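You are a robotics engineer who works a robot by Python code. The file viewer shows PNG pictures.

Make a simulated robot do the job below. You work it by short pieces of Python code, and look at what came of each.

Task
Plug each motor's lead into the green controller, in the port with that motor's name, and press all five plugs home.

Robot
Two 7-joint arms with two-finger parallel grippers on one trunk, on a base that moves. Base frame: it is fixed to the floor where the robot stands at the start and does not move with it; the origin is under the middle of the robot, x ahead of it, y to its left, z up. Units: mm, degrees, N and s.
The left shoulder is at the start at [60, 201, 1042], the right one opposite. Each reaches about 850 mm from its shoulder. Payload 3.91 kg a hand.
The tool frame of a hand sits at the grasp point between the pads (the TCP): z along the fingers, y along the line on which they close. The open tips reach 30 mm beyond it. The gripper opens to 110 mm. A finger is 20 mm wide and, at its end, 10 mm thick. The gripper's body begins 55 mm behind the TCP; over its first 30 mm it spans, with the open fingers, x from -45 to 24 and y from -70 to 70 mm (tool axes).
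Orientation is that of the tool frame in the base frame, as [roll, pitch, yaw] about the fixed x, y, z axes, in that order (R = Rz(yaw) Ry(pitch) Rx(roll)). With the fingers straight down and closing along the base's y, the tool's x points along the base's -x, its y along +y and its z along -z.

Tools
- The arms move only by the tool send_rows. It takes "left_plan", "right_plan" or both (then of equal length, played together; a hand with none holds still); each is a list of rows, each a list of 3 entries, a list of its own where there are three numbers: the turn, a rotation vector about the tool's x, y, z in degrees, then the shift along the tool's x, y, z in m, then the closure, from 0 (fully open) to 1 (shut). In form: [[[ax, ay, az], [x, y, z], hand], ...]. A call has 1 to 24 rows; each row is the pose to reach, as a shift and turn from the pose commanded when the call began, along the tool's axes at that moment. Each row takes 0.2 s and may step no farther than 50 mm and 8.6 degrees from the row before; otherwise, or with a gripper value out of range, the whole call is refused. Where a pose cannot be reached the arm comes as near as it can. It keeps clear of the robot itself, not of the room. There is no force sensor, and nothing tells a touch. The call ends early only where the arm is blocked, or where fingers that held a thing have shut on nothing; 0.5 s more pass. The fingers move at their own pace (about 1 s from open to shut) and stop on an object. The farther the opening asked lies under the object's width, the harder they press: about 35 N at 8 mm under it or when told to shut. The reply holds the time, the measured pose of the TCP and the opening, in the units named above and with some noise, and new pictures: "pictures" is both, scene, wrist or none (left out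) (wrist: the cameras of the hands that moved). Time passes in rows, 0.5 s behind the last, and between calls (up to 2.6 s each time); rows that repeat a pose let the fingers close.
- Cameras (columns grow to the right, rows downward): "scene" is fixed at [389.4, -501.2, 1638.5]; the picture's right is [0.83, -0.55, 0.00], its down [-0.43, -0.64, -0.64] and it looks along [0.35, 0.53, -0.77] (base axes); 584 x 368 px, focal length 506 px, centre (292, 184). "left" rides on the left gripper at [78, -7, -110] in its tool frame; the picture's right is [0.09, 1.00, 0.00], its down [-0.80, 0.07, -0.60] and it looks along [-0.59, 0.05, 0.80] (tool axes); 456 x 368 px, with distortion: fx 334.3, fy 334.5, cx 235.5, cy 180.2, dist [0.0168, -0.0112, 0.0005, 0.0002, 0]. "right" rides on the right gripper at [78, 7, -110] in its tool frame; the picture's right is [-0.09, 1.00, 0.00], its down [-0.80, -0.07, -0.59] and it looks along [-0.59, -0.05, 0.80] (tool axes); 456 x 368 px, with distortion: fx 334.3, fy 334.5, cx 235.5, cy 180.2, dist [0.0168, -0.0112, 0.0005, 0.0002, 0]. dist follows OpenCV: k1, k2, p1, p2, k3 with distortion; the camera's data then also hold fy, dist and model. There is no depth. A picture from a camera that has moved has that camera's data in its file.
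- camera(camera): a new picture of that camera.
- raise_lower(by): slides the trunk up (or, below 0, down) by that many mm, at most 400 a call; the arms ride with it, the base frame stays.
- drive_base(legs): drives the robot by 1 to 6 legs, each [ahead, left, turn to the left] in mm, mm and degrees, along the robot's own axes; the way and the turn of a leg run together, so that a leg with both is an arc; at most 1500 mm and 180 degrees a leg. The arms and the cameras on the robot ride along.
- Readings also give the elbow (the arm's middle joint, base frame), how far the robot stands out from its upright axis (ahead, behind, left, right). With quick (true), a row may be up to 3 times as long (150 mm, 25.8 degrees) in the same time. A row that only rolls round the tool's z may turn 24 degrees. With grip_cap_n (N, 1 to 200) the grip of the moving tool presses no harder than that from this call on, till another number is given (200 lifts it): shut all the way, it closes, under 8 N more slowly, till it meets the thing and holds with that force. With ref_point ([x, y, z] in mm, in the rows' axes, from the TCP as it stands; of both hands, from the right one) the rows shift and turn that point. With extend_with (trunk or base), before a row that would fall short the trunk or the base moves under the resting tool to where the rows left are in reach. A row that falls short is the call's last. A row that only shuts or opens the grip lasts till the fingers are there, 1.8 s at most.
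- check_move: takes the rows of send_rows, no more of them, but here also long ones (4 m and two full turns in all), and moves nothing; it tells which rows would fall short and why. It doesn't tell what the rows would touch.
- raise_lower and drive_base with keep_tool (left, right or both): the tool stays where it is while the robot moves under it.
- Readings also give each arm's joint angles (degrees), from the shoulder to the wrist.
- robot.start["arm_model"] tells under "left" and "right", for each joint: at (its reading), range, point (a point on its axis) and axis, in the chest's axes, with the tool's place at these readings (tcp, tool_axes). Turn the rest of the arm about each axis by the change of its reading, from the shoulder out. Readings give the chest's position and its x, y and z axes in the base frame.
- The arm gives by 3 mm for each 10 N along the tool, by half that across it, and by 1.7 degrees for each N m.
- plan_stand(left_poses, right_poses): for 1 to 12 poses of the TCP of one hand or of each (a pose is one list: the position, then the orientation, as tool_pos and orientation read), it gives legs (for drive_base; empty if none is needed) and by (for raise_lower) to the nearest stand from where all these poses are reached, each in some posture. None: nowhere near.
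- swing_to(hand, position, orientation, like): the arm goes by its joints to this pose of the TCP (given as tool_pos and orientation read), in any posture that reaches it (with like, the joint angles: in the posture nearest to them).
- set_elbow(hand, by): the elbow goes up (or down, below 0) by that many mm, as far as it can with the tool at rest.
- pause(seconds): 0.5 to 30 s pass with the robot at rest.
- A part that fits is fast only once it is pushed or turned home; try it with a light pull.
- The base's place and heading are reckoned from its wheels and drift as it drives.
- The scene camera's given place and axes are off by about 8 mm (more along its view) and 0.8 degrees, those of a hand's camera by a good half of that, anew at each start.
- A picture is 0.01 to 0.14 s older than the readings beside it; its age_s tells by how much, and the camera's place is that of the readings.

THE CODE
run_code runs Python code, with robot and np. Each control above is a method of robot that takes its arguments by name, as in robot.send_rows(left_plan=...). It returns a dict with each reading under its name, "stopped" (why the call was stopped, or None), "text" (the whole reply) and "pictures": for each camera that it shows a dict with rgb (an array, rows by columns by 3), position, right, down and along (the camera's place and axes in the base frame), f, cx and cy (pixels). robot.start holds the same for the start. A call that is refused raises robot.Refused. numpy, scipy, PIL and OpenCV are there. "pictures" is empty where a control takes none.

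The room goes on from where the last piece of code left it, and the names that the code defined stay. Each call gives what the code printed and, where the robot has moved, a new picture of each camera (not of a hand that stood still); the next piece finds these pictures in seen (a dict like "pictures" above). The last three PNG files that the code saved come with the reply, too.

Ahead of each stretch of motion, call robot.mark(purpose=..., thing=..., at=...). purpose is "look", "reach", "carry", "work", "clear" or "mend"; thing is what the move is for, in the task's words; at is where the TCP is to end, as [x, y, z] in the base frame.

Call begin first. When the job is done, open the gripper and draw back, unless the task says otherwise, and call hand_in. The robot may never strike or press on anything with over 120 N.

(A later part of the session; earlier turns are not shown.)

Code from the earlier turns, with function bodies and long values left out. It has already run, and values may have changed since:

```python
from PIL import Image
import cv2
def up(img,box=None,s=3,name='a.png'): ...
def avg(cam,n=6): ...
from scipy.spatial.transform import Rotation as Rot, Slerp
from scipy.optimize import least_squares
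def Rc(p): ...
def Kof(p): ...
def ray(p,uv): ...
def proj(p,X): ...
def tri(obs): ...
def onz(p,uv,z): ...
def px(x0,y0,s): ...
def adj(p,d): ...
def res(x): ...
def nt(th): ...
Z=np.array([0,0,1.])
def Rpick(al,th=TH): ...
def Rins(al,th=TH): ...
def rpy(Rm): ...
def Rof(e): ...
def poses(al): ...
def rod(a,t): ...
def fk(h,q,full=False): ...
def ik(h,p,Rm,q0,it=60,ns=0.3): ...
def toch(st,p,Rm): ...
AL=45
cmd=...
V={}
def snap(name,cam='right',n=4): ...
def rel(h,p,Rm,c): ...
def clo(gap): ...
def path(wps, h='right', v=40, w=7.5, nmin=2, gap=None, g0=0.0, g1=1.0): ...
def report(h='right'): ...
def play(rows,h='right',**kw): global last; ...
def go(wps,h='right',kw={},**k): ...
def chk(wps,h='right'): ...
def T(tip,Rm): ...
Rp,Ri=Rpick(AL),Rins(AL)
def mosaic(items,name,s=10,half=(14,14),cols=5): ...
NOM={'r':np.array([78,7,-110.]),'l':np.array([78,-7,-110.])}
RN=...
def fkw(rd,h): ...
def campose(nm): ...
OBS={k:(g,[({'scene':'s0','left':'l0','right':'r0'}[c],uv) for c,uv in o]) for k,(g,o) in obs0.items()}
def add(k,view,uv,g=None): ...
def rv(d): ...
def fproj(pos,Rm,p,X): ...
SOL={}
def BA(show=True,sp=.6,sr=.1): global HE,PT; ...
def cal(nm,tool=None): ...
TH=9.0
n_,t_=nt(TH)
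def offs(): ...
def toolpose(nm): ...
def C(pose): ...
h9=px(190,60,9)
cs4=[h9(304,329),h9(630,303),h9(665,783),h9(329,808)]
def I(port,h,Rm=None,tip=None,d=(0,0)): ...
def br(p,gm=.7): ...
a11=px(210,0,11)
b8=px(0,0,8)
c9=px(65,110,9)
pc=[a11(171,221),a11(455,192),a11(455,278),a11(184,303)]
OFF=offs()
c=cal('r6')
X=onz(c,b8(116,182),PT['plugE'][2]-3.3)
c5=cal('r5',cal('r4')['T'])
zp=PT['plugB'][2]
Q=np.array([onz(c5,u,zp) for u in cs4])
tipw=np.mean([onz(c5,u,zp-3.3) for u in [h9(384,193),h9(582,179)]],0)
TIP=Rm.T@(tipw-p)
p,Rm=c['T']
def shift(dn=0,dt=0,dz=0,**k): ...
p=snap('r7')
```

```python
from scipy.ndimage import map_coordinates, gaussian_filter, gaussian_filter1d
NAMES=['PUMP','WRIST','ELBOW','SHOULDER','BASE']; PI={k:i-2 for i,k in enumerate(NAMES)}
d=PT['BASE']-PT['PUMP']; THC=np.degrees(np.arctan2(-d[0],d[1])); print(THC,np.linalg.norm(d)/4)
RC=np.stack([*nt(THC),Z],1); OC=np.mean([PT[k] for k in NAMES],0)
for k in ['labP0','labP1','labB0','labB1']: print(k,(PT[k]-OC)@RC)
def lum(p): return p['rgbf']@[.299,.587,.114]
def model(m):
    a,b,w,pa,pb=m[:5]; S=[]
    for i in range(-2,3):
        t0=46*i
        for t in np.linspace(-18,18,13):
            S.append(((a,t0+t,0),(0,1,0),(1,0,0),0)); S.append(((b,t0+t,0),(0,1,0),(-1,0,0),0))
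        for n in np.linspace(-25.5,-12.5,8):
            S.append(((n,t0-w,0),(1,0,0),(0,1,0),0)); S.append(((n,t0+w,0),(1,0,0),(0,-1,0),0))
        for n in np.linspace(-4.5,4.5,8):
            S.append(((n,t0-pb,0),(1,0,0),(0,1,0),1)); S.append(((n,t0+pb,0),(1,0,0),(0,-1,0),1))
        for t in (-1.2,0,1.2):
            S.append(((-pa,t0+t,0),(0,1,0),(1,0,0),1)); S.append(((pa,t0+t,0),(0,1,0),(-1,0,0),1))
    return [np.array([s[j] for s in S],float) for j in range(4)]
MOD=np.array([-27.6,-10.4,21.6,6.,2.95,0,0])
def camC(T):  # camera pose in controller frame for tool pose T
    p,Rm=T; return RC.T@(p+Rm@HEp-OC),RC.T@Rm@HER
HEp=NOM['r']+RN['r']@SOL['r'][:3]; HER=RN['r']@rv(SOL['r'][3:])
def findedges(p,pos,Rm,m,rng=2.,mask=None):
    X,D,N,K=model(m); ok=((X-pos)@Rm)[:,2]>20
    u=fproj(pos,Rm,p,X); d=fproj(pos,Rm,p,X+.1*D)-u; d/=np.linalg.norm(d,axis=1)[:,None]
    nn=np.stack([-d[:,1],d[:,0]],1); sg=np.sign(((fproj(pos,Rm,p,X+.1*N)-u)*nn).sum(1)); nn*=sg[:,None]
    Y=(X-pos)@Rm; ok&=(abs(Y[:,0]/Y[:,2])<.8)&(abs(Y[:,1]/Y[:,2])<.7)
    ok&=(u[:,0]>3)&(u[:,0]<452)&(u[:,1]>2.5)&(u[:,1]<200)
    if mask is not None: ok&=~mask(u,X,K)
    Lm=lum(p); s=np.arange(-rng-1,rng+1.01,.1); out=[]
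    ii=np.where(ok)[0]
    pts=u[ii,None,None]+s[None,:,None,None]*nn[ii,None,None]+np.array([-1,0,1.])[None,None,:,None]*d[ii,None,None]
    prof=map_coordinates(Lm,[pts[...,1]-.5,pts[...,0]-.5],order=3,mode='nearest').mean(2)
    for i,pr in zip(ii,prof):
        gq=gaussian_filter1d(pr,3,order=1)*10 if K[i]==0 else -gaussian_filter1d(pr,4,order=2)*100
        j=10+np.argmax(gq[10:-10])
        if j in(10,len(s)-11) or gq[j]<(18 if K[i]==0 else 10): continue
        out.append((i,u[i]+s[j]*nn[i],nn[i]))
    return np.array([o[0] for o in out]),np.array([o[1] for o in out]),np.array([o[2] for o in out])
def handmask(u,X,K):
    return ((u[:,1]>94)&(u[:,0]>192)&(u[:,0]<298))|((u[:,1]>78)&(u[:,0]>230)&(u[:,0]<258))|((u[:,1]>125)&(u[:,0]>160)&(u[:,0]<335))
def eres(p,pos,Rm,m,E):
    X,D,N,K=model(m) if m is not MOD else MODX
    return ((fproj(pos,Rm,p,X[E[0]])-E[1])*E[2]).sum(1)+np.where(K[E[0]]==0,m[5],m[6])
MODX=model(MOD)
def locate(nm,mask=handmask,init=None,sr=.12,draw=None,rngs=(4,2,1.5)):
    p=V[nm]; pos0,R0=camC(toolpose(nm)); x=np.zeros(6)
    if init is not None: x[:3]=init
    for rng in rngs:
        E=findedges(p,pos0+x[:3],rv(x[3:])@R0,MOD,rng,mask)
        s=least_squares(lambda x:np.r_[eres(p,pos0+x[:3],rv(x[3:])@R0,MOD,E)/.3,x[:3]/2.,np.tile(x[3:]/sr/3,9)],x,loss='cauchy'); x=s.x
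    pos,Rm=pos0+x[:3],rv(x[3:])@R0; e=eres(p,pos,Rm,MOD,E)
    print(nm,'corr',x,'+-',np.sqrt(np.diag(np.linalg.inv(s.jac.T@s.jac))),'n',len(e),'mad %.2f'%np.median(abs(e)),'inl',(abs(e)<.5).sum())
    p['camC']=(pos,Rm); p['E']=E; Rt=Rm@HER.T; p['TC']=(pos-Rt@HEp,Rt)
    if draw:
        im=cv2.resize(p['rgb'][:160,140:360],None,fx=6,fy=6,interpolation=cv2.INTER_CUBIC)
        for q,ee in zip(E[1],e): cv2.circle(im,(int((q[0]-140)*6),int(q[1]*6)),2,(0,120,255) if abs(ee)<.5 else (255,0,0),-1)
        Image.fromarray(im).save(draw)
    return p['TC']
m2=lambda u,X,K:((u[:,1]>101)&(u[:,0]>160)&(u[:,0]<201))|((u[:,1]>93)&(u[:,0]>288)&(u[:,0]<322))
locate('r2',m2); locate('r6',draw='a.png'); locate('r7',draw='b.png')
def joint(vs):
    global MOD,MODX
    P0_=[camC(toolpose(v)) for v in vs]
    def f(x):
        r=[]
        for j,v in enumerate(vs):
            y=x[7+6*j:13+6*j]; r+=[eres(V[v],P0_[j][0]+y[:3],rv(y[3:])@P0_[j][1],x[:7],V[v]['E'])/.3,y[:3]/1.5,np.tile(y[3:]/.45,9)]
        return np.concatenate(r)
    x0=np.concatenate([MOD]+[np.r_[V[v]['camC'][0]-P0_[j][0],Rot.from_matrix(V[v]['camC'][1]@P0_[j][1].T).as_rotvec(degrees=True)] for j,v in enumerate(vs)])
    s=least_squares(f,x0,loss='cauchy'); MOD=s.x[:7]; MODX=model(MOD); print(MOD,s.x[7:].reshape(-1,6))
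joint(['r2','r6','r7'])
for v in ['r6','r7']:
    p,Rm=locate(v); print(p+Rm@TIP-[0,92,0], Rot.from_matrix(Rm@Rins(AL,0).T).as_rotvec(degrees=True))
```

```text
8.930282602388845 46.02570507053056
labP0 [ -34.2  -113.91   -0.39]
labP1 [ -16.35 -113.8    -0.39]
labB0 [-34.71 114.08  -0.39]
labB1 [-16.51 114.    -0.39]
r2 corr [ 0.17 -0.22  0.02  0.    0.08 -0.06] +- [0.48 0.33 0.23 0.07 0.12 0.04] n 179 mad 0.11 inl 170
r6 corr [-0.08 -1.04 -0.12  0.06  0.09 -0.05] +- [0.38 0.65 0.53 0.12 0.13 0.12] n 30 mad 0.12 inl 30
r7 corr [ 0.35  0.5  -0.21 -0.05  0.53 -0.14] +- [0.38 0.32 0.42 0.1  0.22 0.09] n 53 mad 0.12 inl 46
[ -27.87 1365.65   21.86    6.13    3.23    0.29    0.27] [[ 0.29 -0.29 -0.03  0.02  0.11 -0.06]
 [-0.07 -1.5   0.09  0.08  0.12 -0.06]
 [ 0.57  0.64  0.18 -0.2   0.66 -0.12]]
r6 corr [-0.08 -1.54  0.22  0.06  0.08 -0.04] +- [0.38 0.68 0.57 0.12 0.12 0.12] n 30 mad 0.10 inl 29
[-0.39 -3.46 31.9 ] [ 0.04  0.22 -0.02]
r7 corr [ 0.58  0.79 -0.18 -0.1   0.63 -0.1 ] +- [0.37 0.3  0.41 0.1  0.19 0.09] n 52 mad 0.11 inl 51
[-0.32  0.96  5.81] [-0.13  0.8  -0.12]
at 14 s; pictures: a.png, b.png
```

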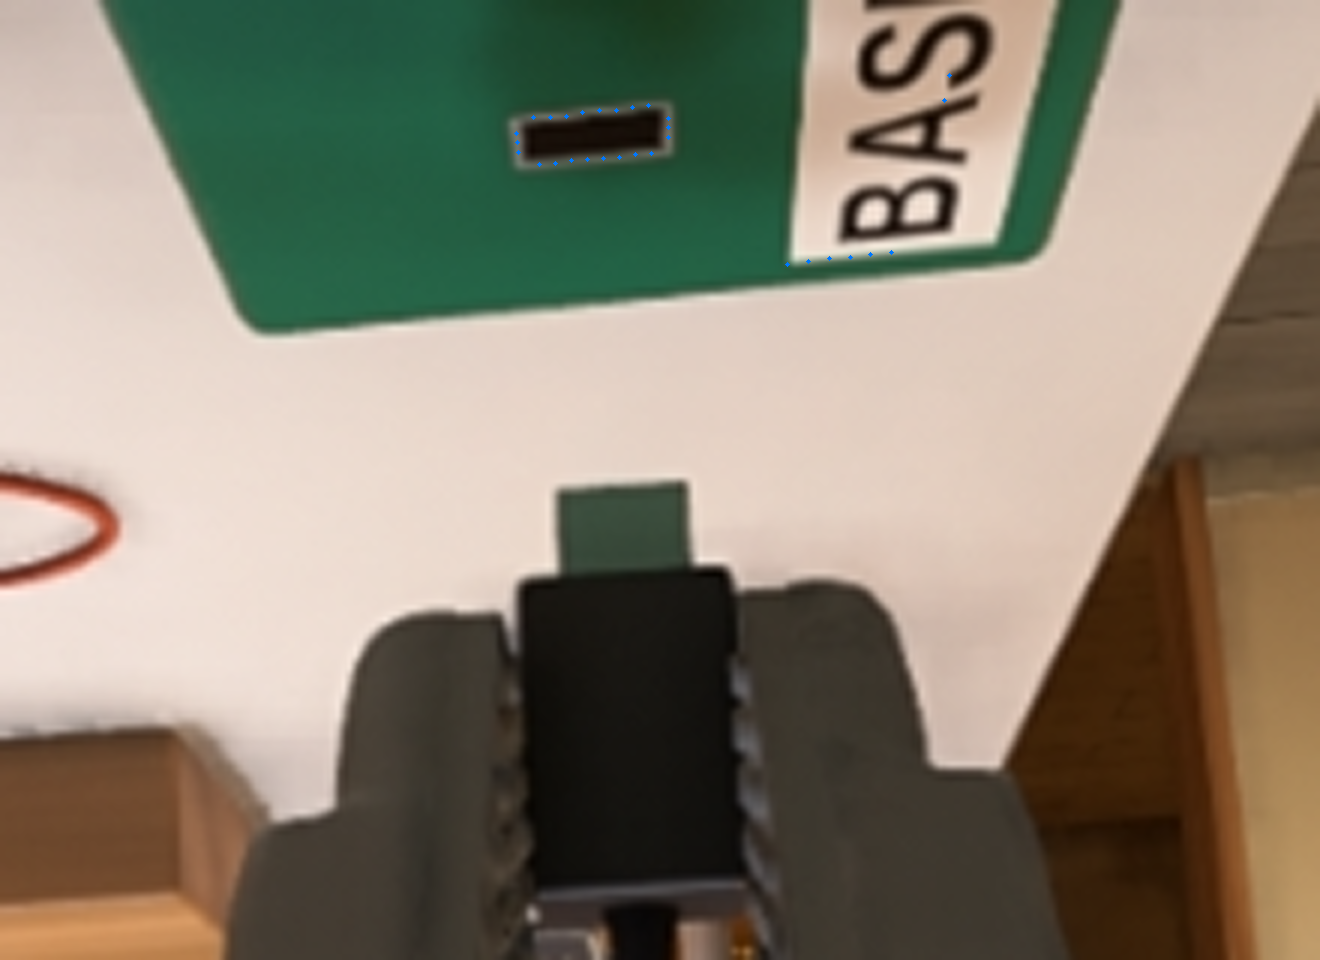

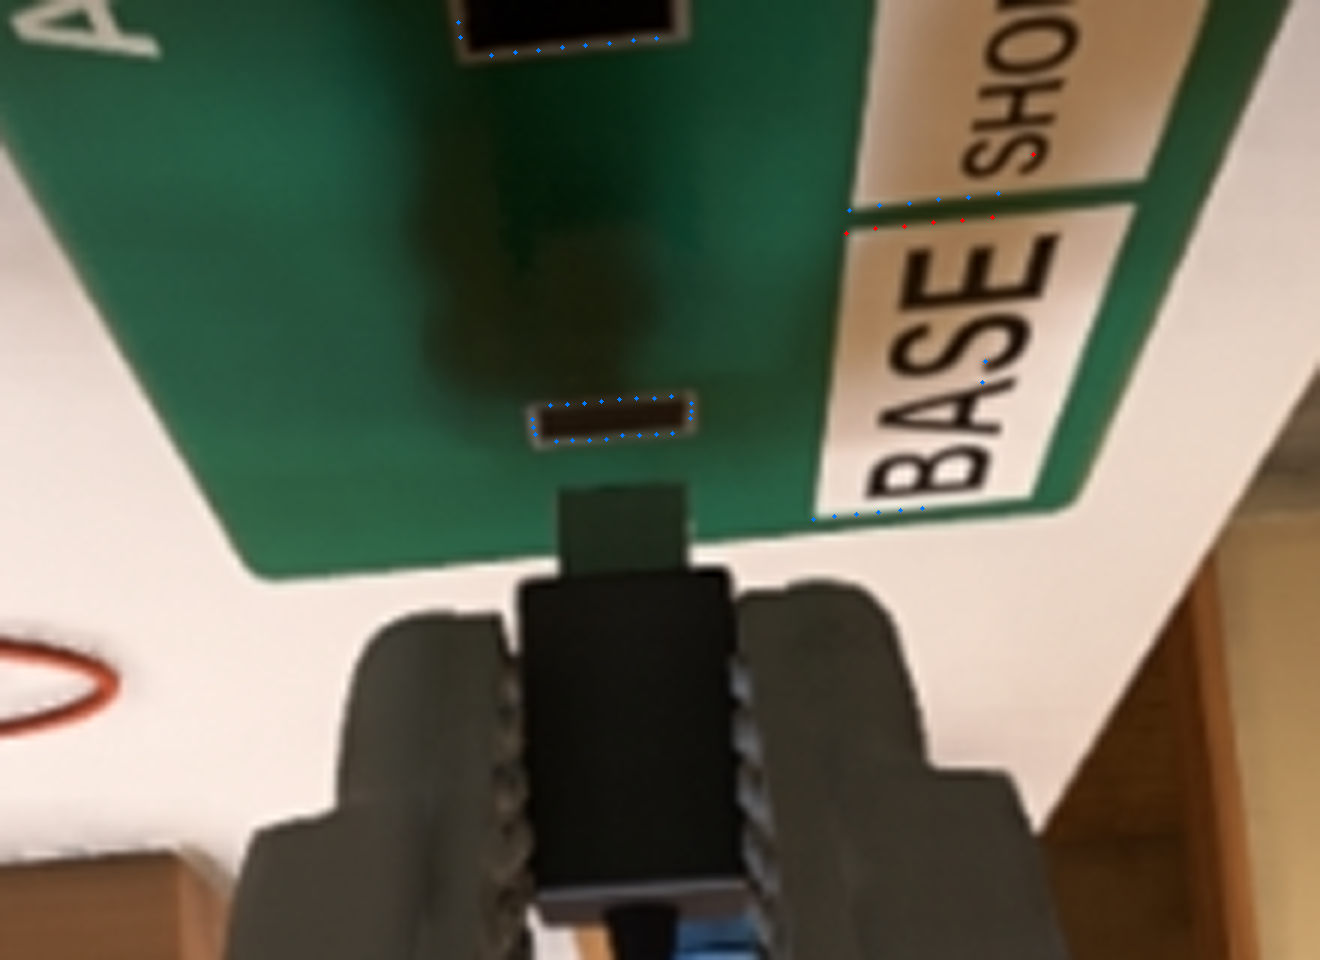

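```python
def model(m):
    a,b,w,pa,pb=m[:5]; zl=m[7]; S=[]
    for i in range(-2,3):
        t0=46*i
        for t in np.linspace(-19,19,13):
            S.append(((a,t0+t,zl),(0,1,0),(1,0,0),0)); S.append(((b,t0+t,zl),(0,1,0),(-1,0,0),0))
        for n in np.linspace(-32.5,-18.5,8):
            S.append(((n,t0-w,zl),(1,0,0),(0,1,0),0)); S.append(((n,t0+w,zl),(1,0,0),(0,-1,0),0))
        for n in np.linspace(-4.5,4.5,8):
            S.append(((n,t0-pb,0),(1,0,0),(0,1,0),1)); S.append(((n,t0+pb,0),(1,0,0),(0,-1,0),1))
        for t in (-1.2,0,1.2):
            S.append(((-pa,t0+t,0),(0,1,0),(1,0,0),1)); S.append(((pa,t0+t,0),(0,1,0),(-1,0,0),1))
    return [np.array([s[j] for s in S],float) for j in range(4)]
MOD=np.array([-34.5,-16.5,21.9,6.1,3.1,0,0.1,0]); MODX=model(MOD)
def joint(vs):
    global MOD,MODX
    P0_=[camC(toolpose(v)) for v in vs]
    def f(x):
        r=[[x[7]/.5]]
        for j,v in enumerate(vs):
            y=x[8+6*j:14+6*j]; r+=[eres(V[v],P0_[j][0]+y[:3],rv(y[3:])@P0_[j][1],x[:8],V[v]['E'])/.3,y[:3]/1.5,np.tile(y[3:]/.45,9)]
        return np.concatenate(r)
    x0=np.concatenate([MOD]+[np.r_[V[v]['camC'][0]-P0_[j][0],Rot.from_matrix(V[v]['camC'][1]@P0_[j][1].T).as_rotvec(degrees=True)] for j,v in enumerate(vs)])
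    s=least_squares(f,x0,loss='cauchy'); MOD=s.x[:8]; MODX=model(MOD); print(MOD,s.x[8:].reshape(-1,6))
for it in range(2):
    locate('r2',m2,rngs=(2,1.5)); locate('r6',draw='a.png',rngs=(2,1.5)); locate('r7',draw='b.png',rngs=(2,1.5))
    joint(['r2','r6','r7'])
for v in ['r6','r7']:
    p,Rm=locate(v,rngs=(2,1.5)); print(p+Rm@TIP-[0,92,0], Rot.from_matrix(Rm@Rins(AL,0).T).as_rotvec(degrees=True))
print((fkw(V['r7']['rd'],'right')[0]-fkw(V['r6']['rd'],'right')[0])@RC)
```

```text
r2 corr [-0.02 -0.31  0.1   0.02  0.05 -0.08] +- [0.44 0.39 0.21 0.08 0.1  0.04] n 307 mad 0.19 inl 292
r6 corr [-0.18 -0.36 -0.66  0.09  0.08 -0.07] +- [0.38 0.55 0.48 0.13 0.13 0.12] n 49 mad 0.18 inl 41
r7 corr [ 0.    0.87 -0.74  0.08  0.44 -0.2 ] +- [0.32 0.26 0.33 0.08 0.14 0.09] n 92 mad 0.18 inl 81
[-34.63 -16.49  21.65   6.04   3.11  -0.08   0.14  -0.41] [[-0.09 -0.1  -0.   -0.02  0.02 -0.06]
 [-0.11 -0.2  -0.34 -0.04 -0.01  0.01]
 [-0.33  0.57  0.03 -0.16 -0.01 -0.12]]
r2 corr [-0.13 -0.1   0.   -0.02  0.02 -0.06] +- [0.41 0.29 0.2  0.06 0.1  0.03] n 307 mad 0.12 inl 307
r6 corr [-0.13 -0.22 -0.39 -0.02 -0.01  0.  ] +- [0.34 0.39 0.38 0.11 0.11 0.1 ] n 49 mad 0.09 inl 49
r7 corr [-0.29  0.59 -0.02 -0.15 -0.01 -0.11] +- [0.18 0.16 0.23 0.07 0.08 0.06] n 91 mad 0.08 inl 91
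[-34.65 -16.47  21.67   6.05   3.14  -0.05   0.17  -0.4 ] [[-0.11 -0.11 -0.   -0.02  0.02 -0.06]
 [-0.12 -0.23 -0.33 -0.04 -0.01  0.01]
 [-0.29  0.57  0.08 -0.17 -0.01 -0.11]]
r6 corr [-0.1  -0.27 -0.41 -0.01  0.01 -0.  ] +- [0.34 0.38 0.37 0.11 0.11 0.1 ] n 49 mad 0.07 inl 49
[-0.44 -2.27 31.11] [-0.03  0.15  0.03]
r7 corr [-0.26  0.6   0.01 -0.15  0.   -0.1 ] +- [0.18 0.16 0.23 0.07 0.08 0.06] n 91 mad 0.06 inl 91
[-0.43  0.71  5.88] [-0.18  0.17 -0.12]
[  0.22   2.47 -25.62]
at 14 s; pictures: a.png, b.png
```

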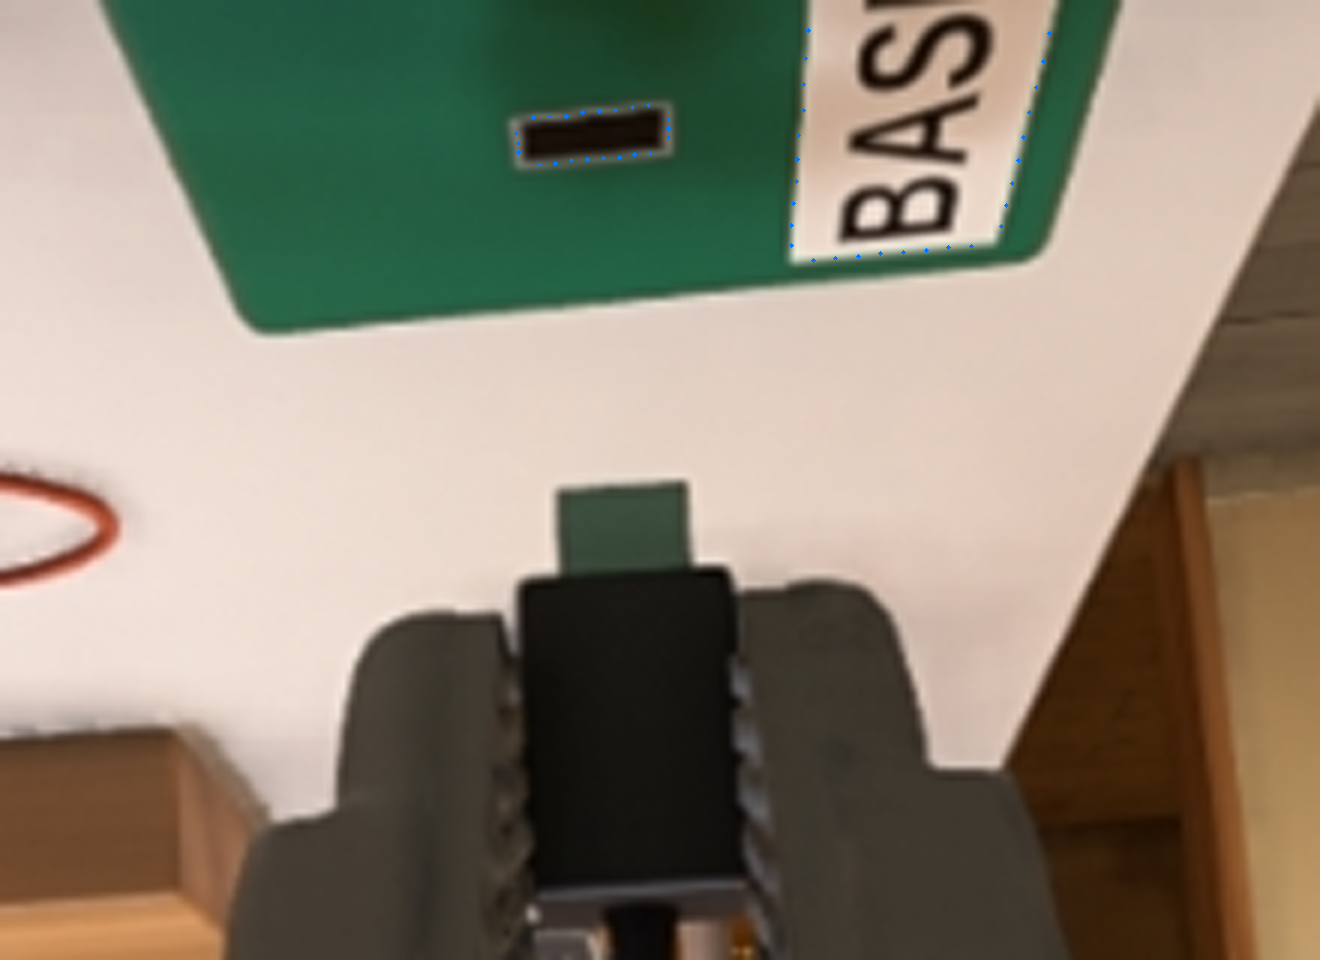

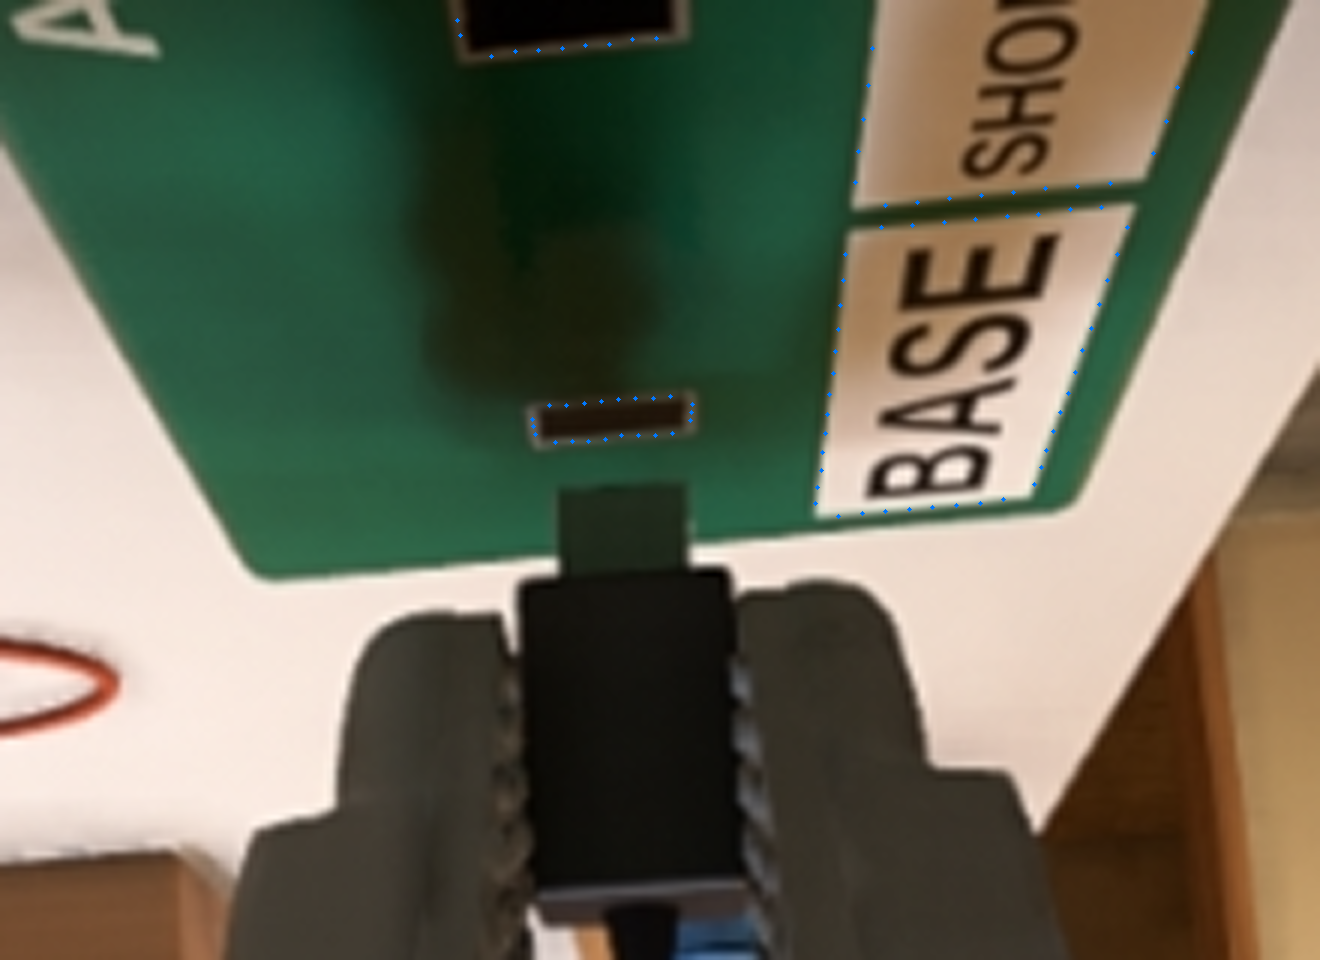

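```python
cnt=[7]
def look(port,contact=False,pic='a.png',mask=handmask):
    cnt[0]+=1; nm='r%d'%cnt[0]; p=snap(nm); p['contact']=contact
    q,Rm=locate(nm,mask); e=q+Rm@TIP-[0,46*PI[port],0]
    cc=RC.T@(cmd['right'][0]+OFF[0]+rv(OFF[1])@cmd['right'][1]@TIP-OC)-[0,46*PI[port],0]
    print(nm,'tip-port',e,'cmd',cc,'rot',Rot.from_matrix(Rm@Rins(AL,0).T).as_rotvec(degrees=True))
    up(br(p,.8),(200,55,295,175),9,pic); return e
robot.mark(purpose='work',thing='BASE motor plug',at=[float(v) for v in I('BASE',-8.5)[0]])
p0,R0=cmd['right']; p1=p0+.4*n_-.9*t_
play([(p1-3*Z,R0,1),(p1-5.5*Z,R0,1),(p1-7.5*Z,R0,1),(p1-9*Z,R0,1)])
e=look('BASE',True)
```

```text
t 14.7 stop None | tcp [558.   32.1 871.7] meas-cmd [ 1.   -0.19  3.08] rot [ 0.41 -0.01 -0.11] gap 15.1 q [65.7, 30.0, 39.7, 131.5, 14.1, 30.0, -121.9] chest [192.0, 107.0, 1041.8]
r8 corr [-1.39 -0.13 -0.95 -0.09 -0.01 -0.09] +- [0.17 0.19 0.19 0.08 0.1  0.05] n 85 mad 0.06 inl 84
r8 tip-port [ 0.6   0.6  -2.28] cmd [ 0.46 -0.71 -3.49] rot [ 0.35 -0.13 -0.03]
at 15 s; pictures: scene, right, a.png
```

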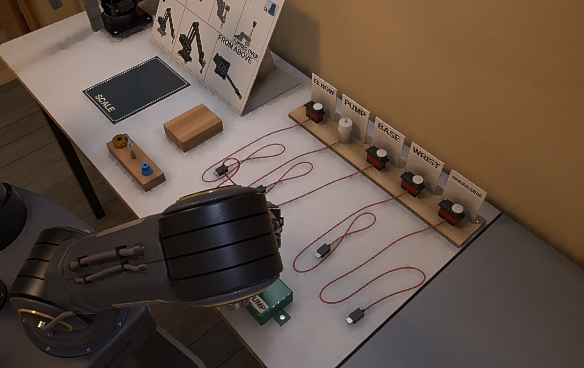

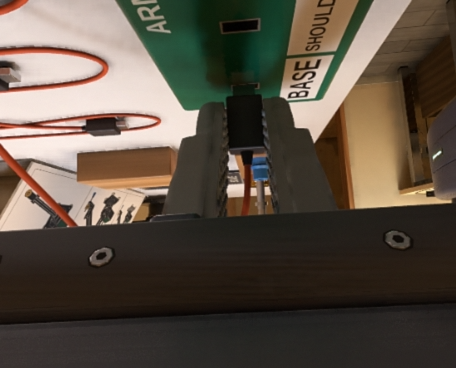

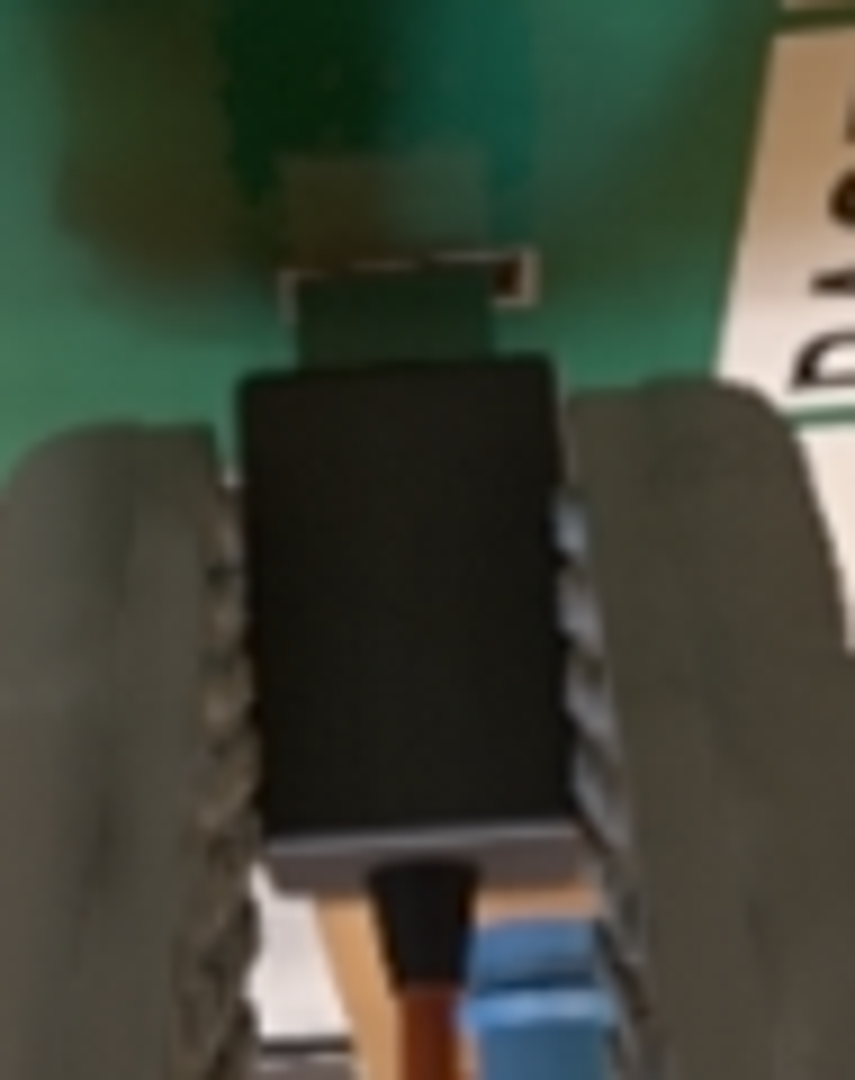

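```python
p0,R0=cmd['right']; p1=p0-.5*n_
play([(p1-2*Z,R0,1),(p1-4.5*Z,R0,1),(p1-7*Z,R0,1),(p1-9*Z+.5*t_,R0,1),(p1-10.5*Z+1*t_,R0,1)])
e=look('BASE',True)
```

```text
t 15.8 stop None | tcp [556.9  32.1 864.9] meas-cmd [ 0.55 -1.1   6.78] rot [ 0.93 -0.06 -0.05] gap 15.0 q [66.0, 31.7, 39.2, 131.4, 13.5, 29.1, -122.8] chest [190.5, 106.9, 1042.5]
r9 corr [-0.88 -0.04 -0.41 -0.11 -0.05 -0.06] +- [0.15 0.21 0.17 0.07 0.1  0.05] n 82 mad 0.06 inl 82
r9 tip-port [-0.55  0.51 -8.53] cmd [ -0.04   0.29 -13.99] rot [ 0.8  -0.26  0.07]
at 16 s; pictures: scene, right, a.png
```

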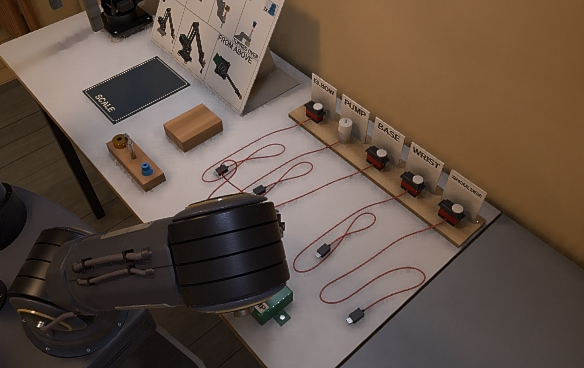

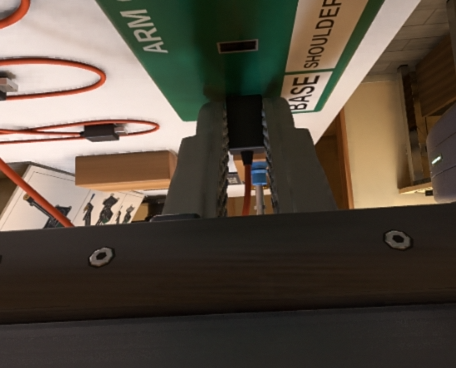

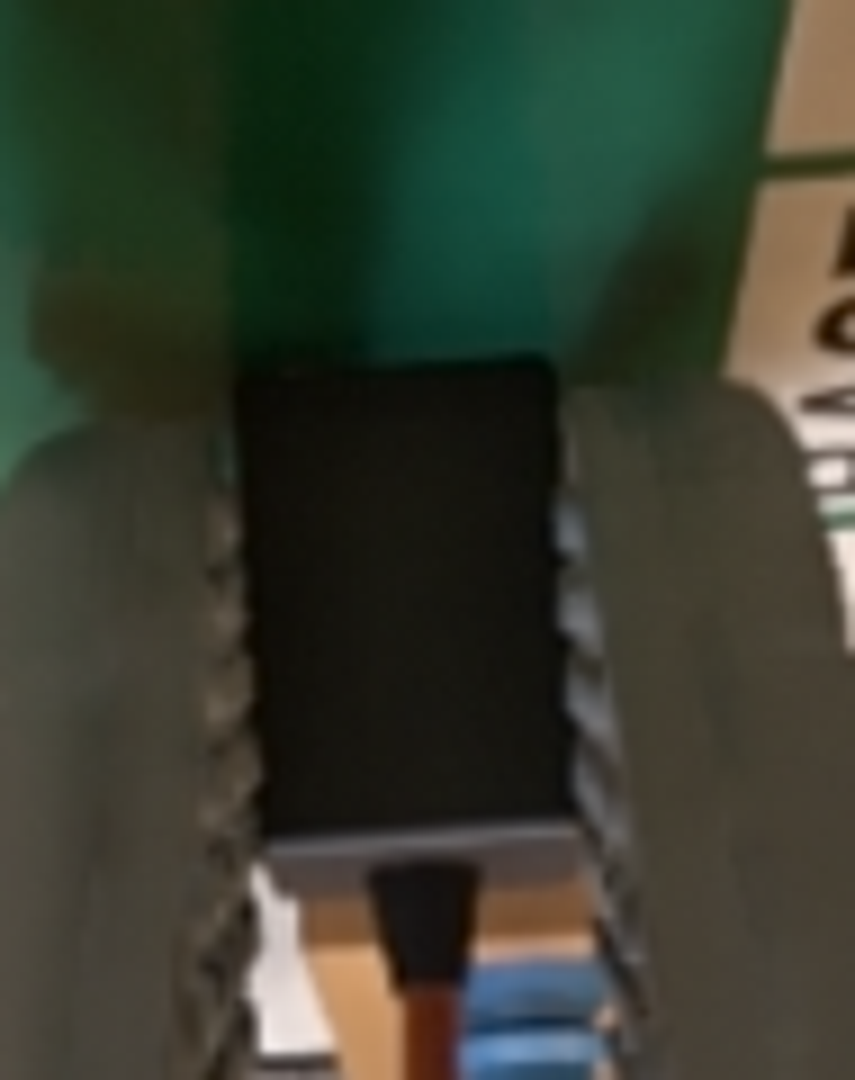

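```python
c5=cal('r5',cal('r4')['T']); zp=PT['plugB'][2]
print('tip length',(np.mean([onz(c5,u,zp-.5) for u in [h9(324,327),h9(649,304)]],0)-np.mean([onz(c5,u,zp-3.5) for u in [h9(384,193),h9(582,179)]],0))@nt(9.8)[0])
p0,R0=cmd['right']
play([(p0+4*Z,R0,1),(p0+7.2*Z,R0,1)])
e=look('BASE',True)
```

```text
tip length 8.014032070948732
t 16.4 stop None | tcp [556.9  32.4 865.2] meas-cmd [ 0.55 -0.8  -0.12] rot [ 0.3   0.05 -0.14] gap 15.0 q [65.5, 31.0, 39.1, 131.7, 13.4, 28.9, -122.1] chest [193.0, 108.4, 1041.2]
r10 corr [-1.1   0.32 -0.12 -0.07 -0.   -0.08] +- [0.16 0.2  0.17 0.07 0.1  0.05] n 83 mad 0.07 inl 83
r10 tip-port [-0.59  0.55 -8.55] cmd [-0.04  0.29 -6.79] rot [ 0.13 -0.07 -0.06]
at 17 s; pictures: scene, a.png
```

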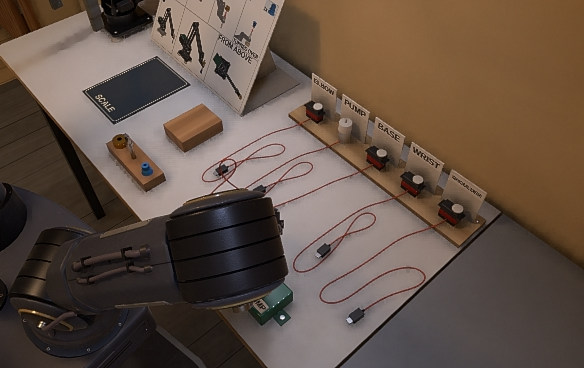

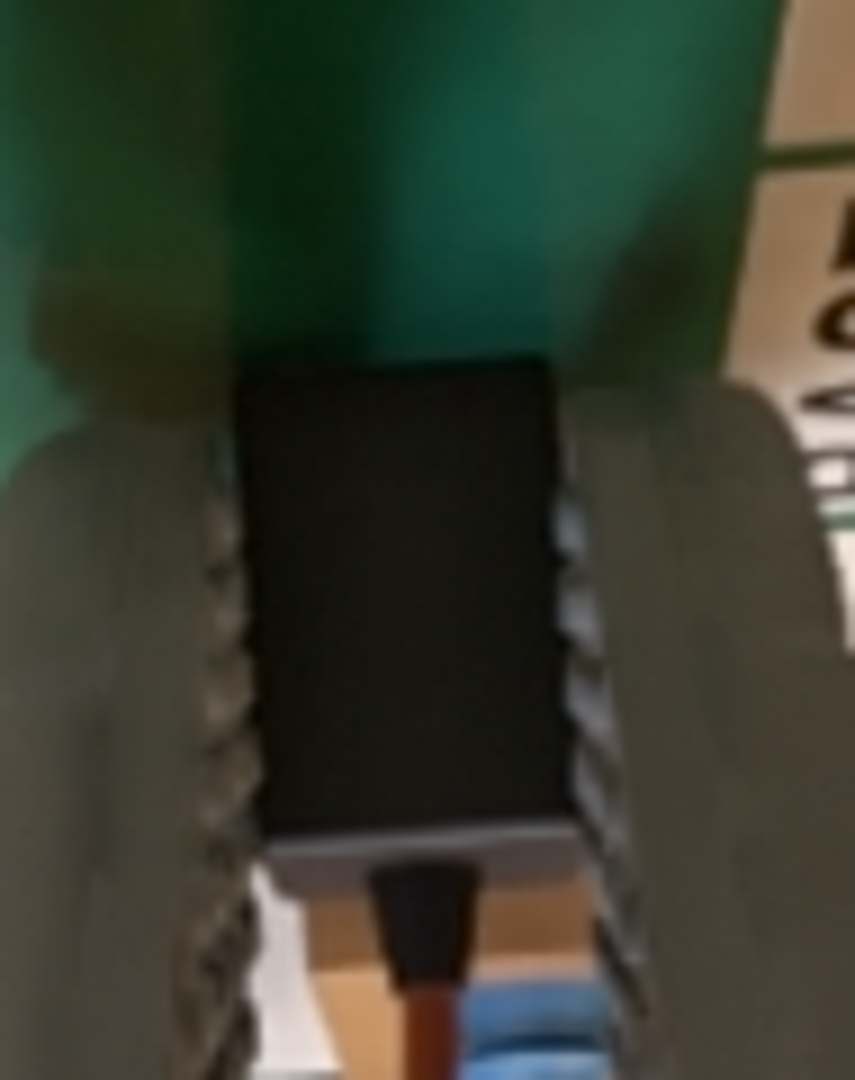

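```python
def leave_to(plug,th,gap=32):
    p0,R0=cmd['right']; p1=p0-1.7*Z
    robot.mark(purpose='clear',thing=cur+' motor plug',at=[float(v) for v in p1-35*R0[:,2]])
    play([(p1,R0,clo(gap)),(p1,R0,clo(gap)),(p1,R0,clo(gap)),(p1-12*R0[:,2],R0,clo(gap)),(p1-35*R0[:,2],R0,clo(gap))])
    cnt[0]+=1; p=snap('r%d'%cnt[0]); up(br(p,.8),(0,0,456,230),3,'c.png')
cur='BASE'
leave_to('plugS',8)
```

```text
t 18.1 stop None | tcp [559.5   8.5 889.3] meas-cmd [-0.72 -0.26  0.93] rot [ 0.21  0.03 -0.14] gap 31.5 q [71.0, 24.9, 41.5, 130.4, 15.0, 37.1, -124.0] chest [193.0, 108.1, 1041.6]
at 18 s; pictures: scene, right, c.png
```

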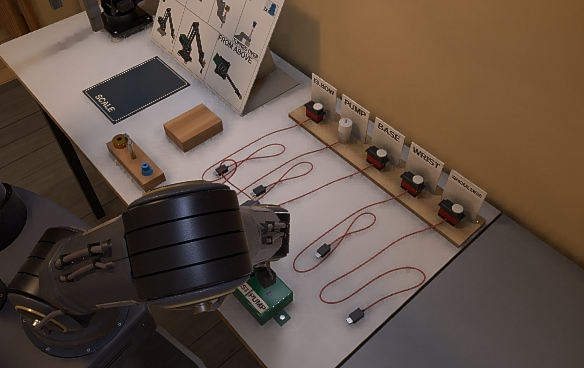

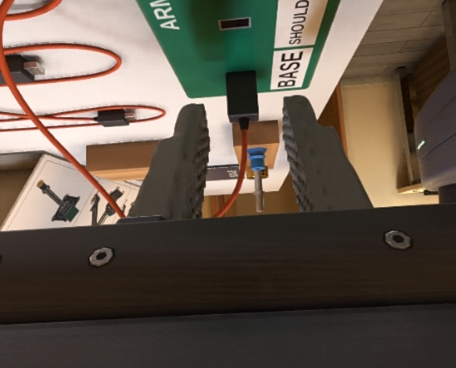

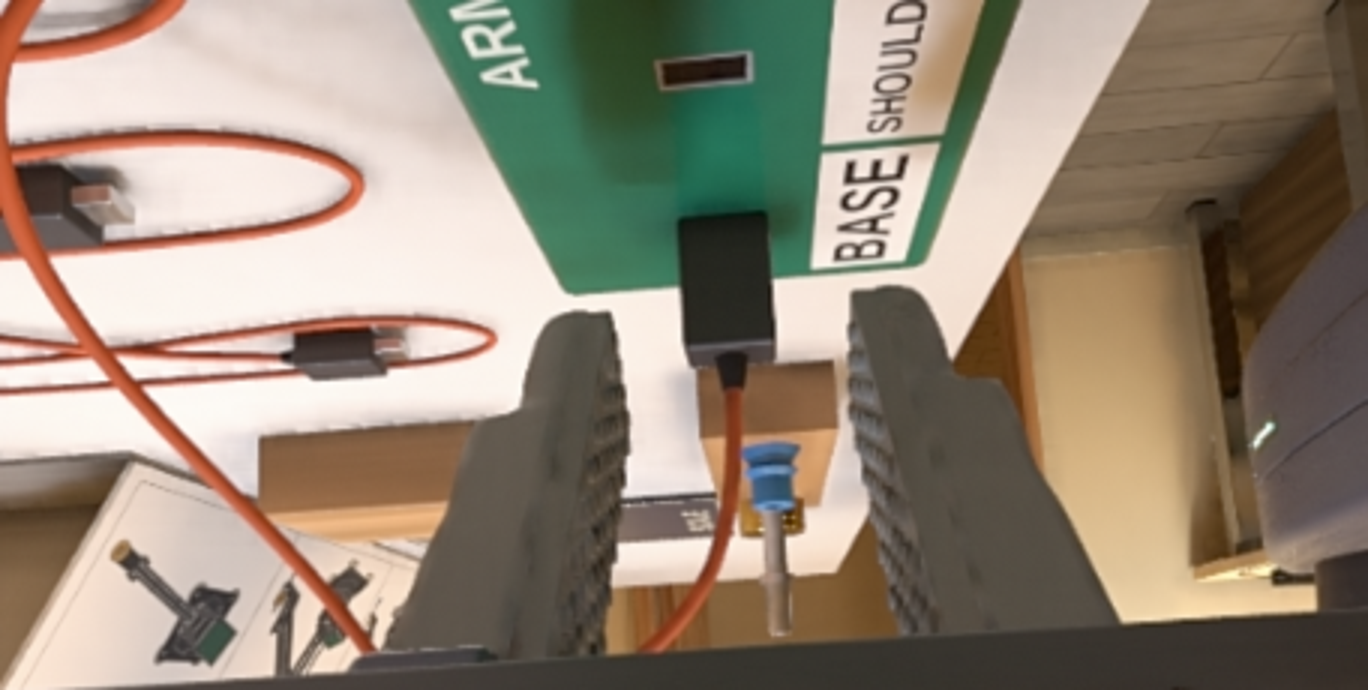

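```python
def W(n,t,z): return np.r_[(OC+RC@np.array([n,t,0.]))[:2],z]
def Rb(f,th=TH): return Slerp([0,1],Rot.from_matrix([Rins(AL,THC),Rpick(AL,th)]))(f).as_matrix()
for k in ['plugS','plugE','plugW','plugP']: print(k,(PT[k]-OC)@RC)
robot.mark(purpose='reach',thing='SHOULDER motor plug',at=[float(v) for v in T(PT['plugS'],Rp)[0]])
go([C(T(W(10,-50,890),Rb(.3,8))),C(T(W(75,-190,870),Rb(.82,8))),C(T(PT['plugS']+22*Z+1*n_,Rpick(AL,8)))])
p=snap('rS1'); up(p['rgb'],(190,90,300,210),9,'a.png'); print(proj(cal('rS1'),PT['plugS']))
s=snap('sS1','scene'); up(s['rgb'],(170,120,400,340),5,'b.png')
```

```text
plugS [  95.36 -216.73  -22.62]
plugE [120.99 213.64 -22.62]
plugW [144.73 -81.47 -22.62]
plugP [145.8  115.13 -22.62]
t 22.2 stop None | tcp [ 715.8 -231.1  854.2] meas-cmd [-0.36 -0.6   1.59] rot [-0.05 -0.12  0.11] gap 31.5 q [36.2, 53.4, 1.5, 60.6, -30.2, 99.7, -10.6] chest [193.0, 108.4, 1041.5]
[[246.19 133.33]]
at 22 s; pictures: scene, right, a.png, b.png
```

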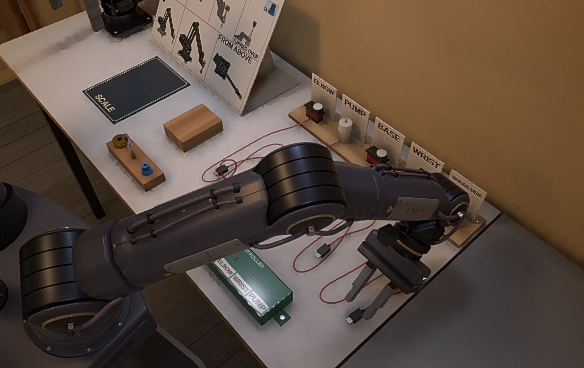

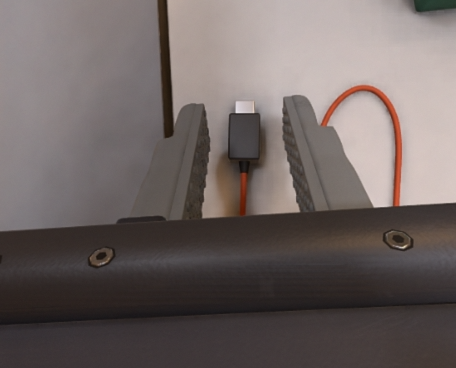

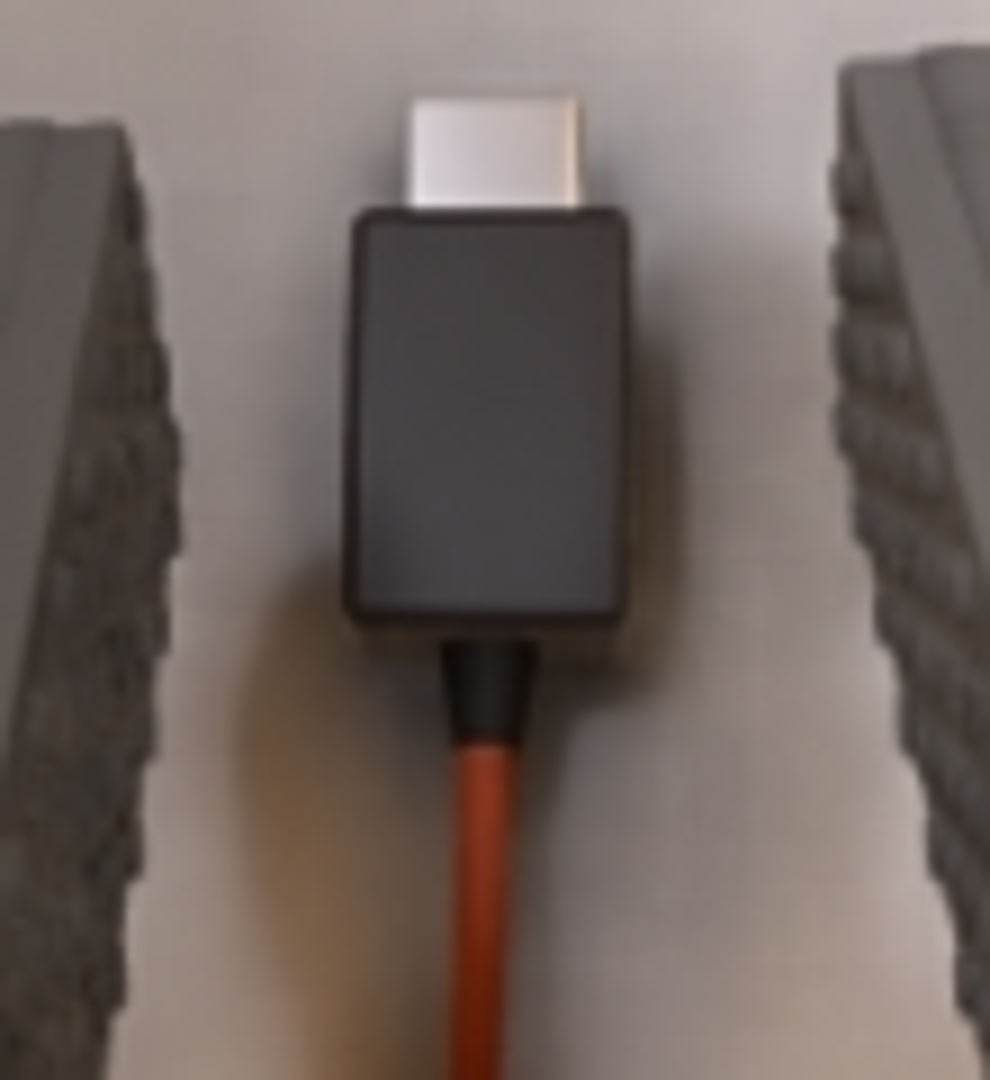

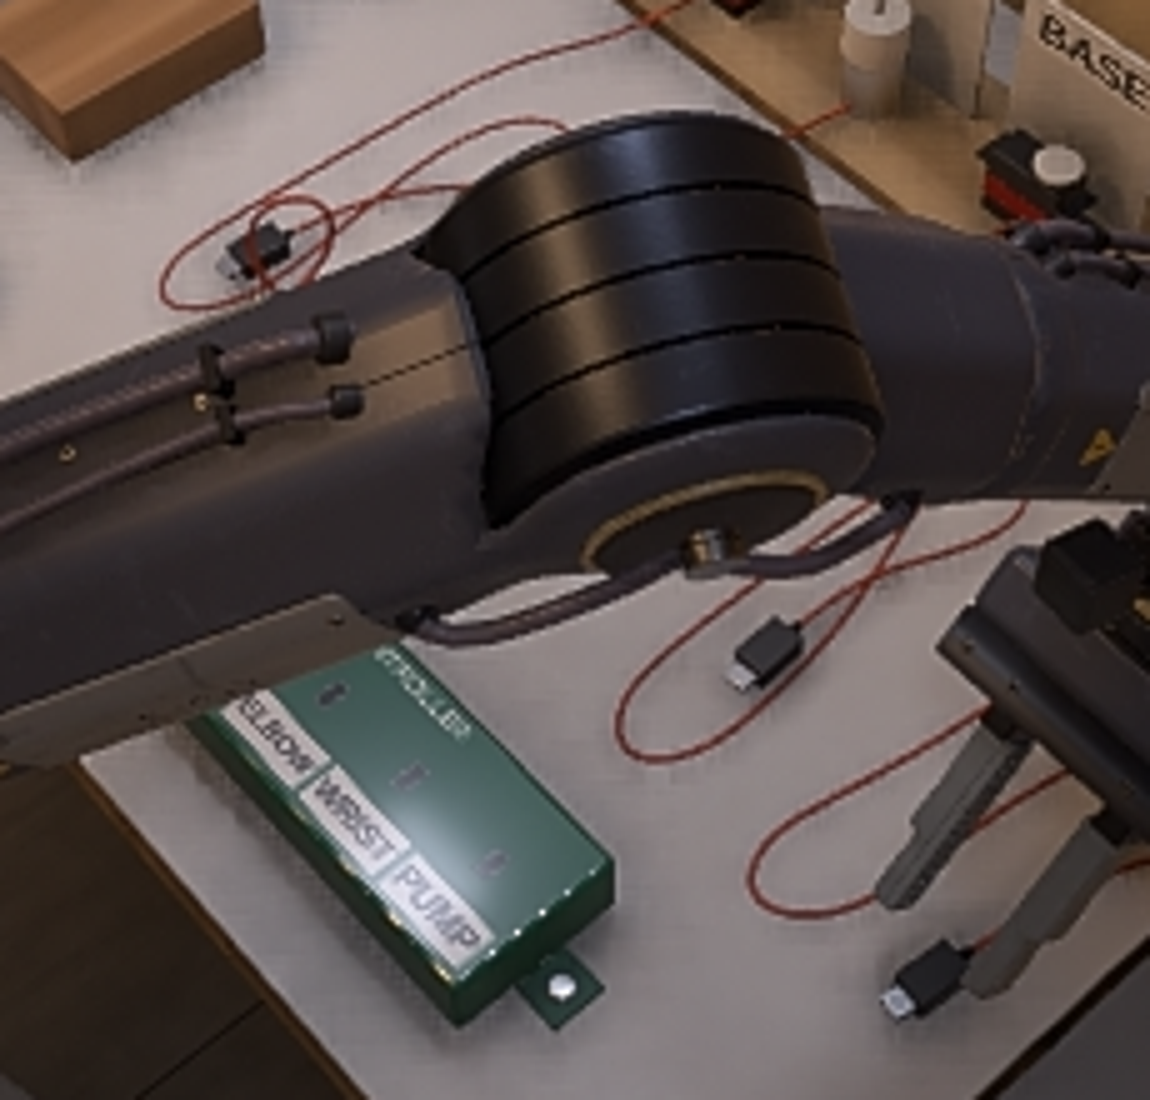

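```python
RPT=np.array([[.70711,0,.70711],[0,1,0],[.70711,0,-.70711]]).T  # plug axes (u toward tip, y, w up) in tool
RPT[:,1]*=-1
def pmodel():
    S=[]
    for y in np.linspace(-6.5,6.5,12): S.append(((-8,y,4.8),(0,1,0),(-1,0,0),0))
    for u in np.linspace(-30,-10,12):
        S.append(((u,-7.95,4.8),(1,0,0),(0,1,0),1)); S.append(((u,7.95,4.8),(1,0,0),(0,-1,0),1))
    for y in np.linspace(-.6,.6,6): S.append(((-38,y,1.5),(0,1,0),(1,0,0),2))
    return [np.array([s[j] for s in S],float) for j in range(4)]
PM=pmodel()
def plugfit(nm,x0,free=(0,1,2,3),rngs=(6,3,1.5),held=False,draw=None):
    # x: du,dy,dw (mm) relative to the BASE grasp, yaw (deg)
    p=V[nm]; X,D,N,K=PM; x=np.array(x0,float); Lm=lum(p); free=list(free)
    def pr(x,X): return fproj(HEp,HER,p,TIP0+((X+[20,0,0])@rv([0,0,x[3]]).T-[20,0,0]+x[:3])@RPT.T)
    for rng in rngs:
        u=pr(x,X); d=pr(x,X+.1*D)-u; d/=np.linalg.norm(d,axis=1)[:,None]; nn=np.stack([-d[:,1],d[:,0]],1); nn*=np.sign(((pr(x,X+.1*N)-u)*nn).sum(1))[:,None]
        s=np.arange(-rng-1,rng+1.01,.05)
        pts=u[:,None,None]+s[None,:,None,None]*nn[:,None,None]+np.array([-1,0,1.])[None,None,:,None]*d[:,None,None]
        prof=map_coordinates(Lm,[pts[...,1]-.5,pts[...,0]-.5],order=3).mean(2); gq=-gaussian_filter1d(prof,8,order=1,axis=1)
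        j=20+gq[:,20:-20].argmax(1); q=u+s[j][:,None]*nn
        wt=np.where(held&(K==1),.15,1.)
        def f(y):
            z=x.copy(); z[free]=y; return ((pr(z,X)-q)*nn).sum(1)*wt/.3
        so=least_squares(f,x[free],loss='soft_l1' if rng>2 else 'cauchy'); x[free]=so.x
    print(nm,'plug du,dy,dw,yaw',x,'mad %.2f'%np.median(abs(so.fun*.3/wt)))
    if draw:
        im=cv2.resize(br(p,.8)[60:200,185:305],None,fx=8,fy=8,interpolation=cv2.INTER_CUBIC)
        for a in pr(x,X): cv2.circle(im,(int((a[0]-185)*8),int((a[1]-60)*8)),2,(0,160,255),-1)
        Image.fromarray(im).save(draw)
    return x
TIP0=TIP.copy(); print(np.linalg.det(RPT))
xB3=plugfit('r3',[4,0,-26,0]); xB4=plugfit('r4',[0,0,0,0]); xB5=plugfit('r5',[0,0,0,0],held=True,rngs=(2,1.5)); xB6=plugfit('r6',[0,0,0,0],held=True,rngs=(2,1.5))
xS=plugfit('rS1',[4,0,-26,0],draw='a.png')
print(fkw(V['r4']['rd'],'right')[0]-fkw(V['r3']['rd'],'right')[0],V['r4']['cp']-V['r3']['cp'])
```

```text
1.0000091042
r3 plug du,dy,dw,yaw [  0.6    1.1  -25.22  -0.2 ] mad 0.05
r4 plug du,dy,dw,yaw [-0.18  1.29  0.98 -0.31] mad 0.09
r5 plug du,dy,dw,yaw [-0.29  0.42  1.19 -0.92] mad 0.10
r6 plug du,dy,dw,yaw [ 0.02  0.54  0.29 -0.97] mad 0.21
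rS1 plug du,dy,dw,yaw [  0.32   1.8  -23.07  -4.59] mad 0.05
[ -0.59  -0.41 -26.29] [ -1.57  -0.88 -26.41]
at 22 s; pictures: a.png
```

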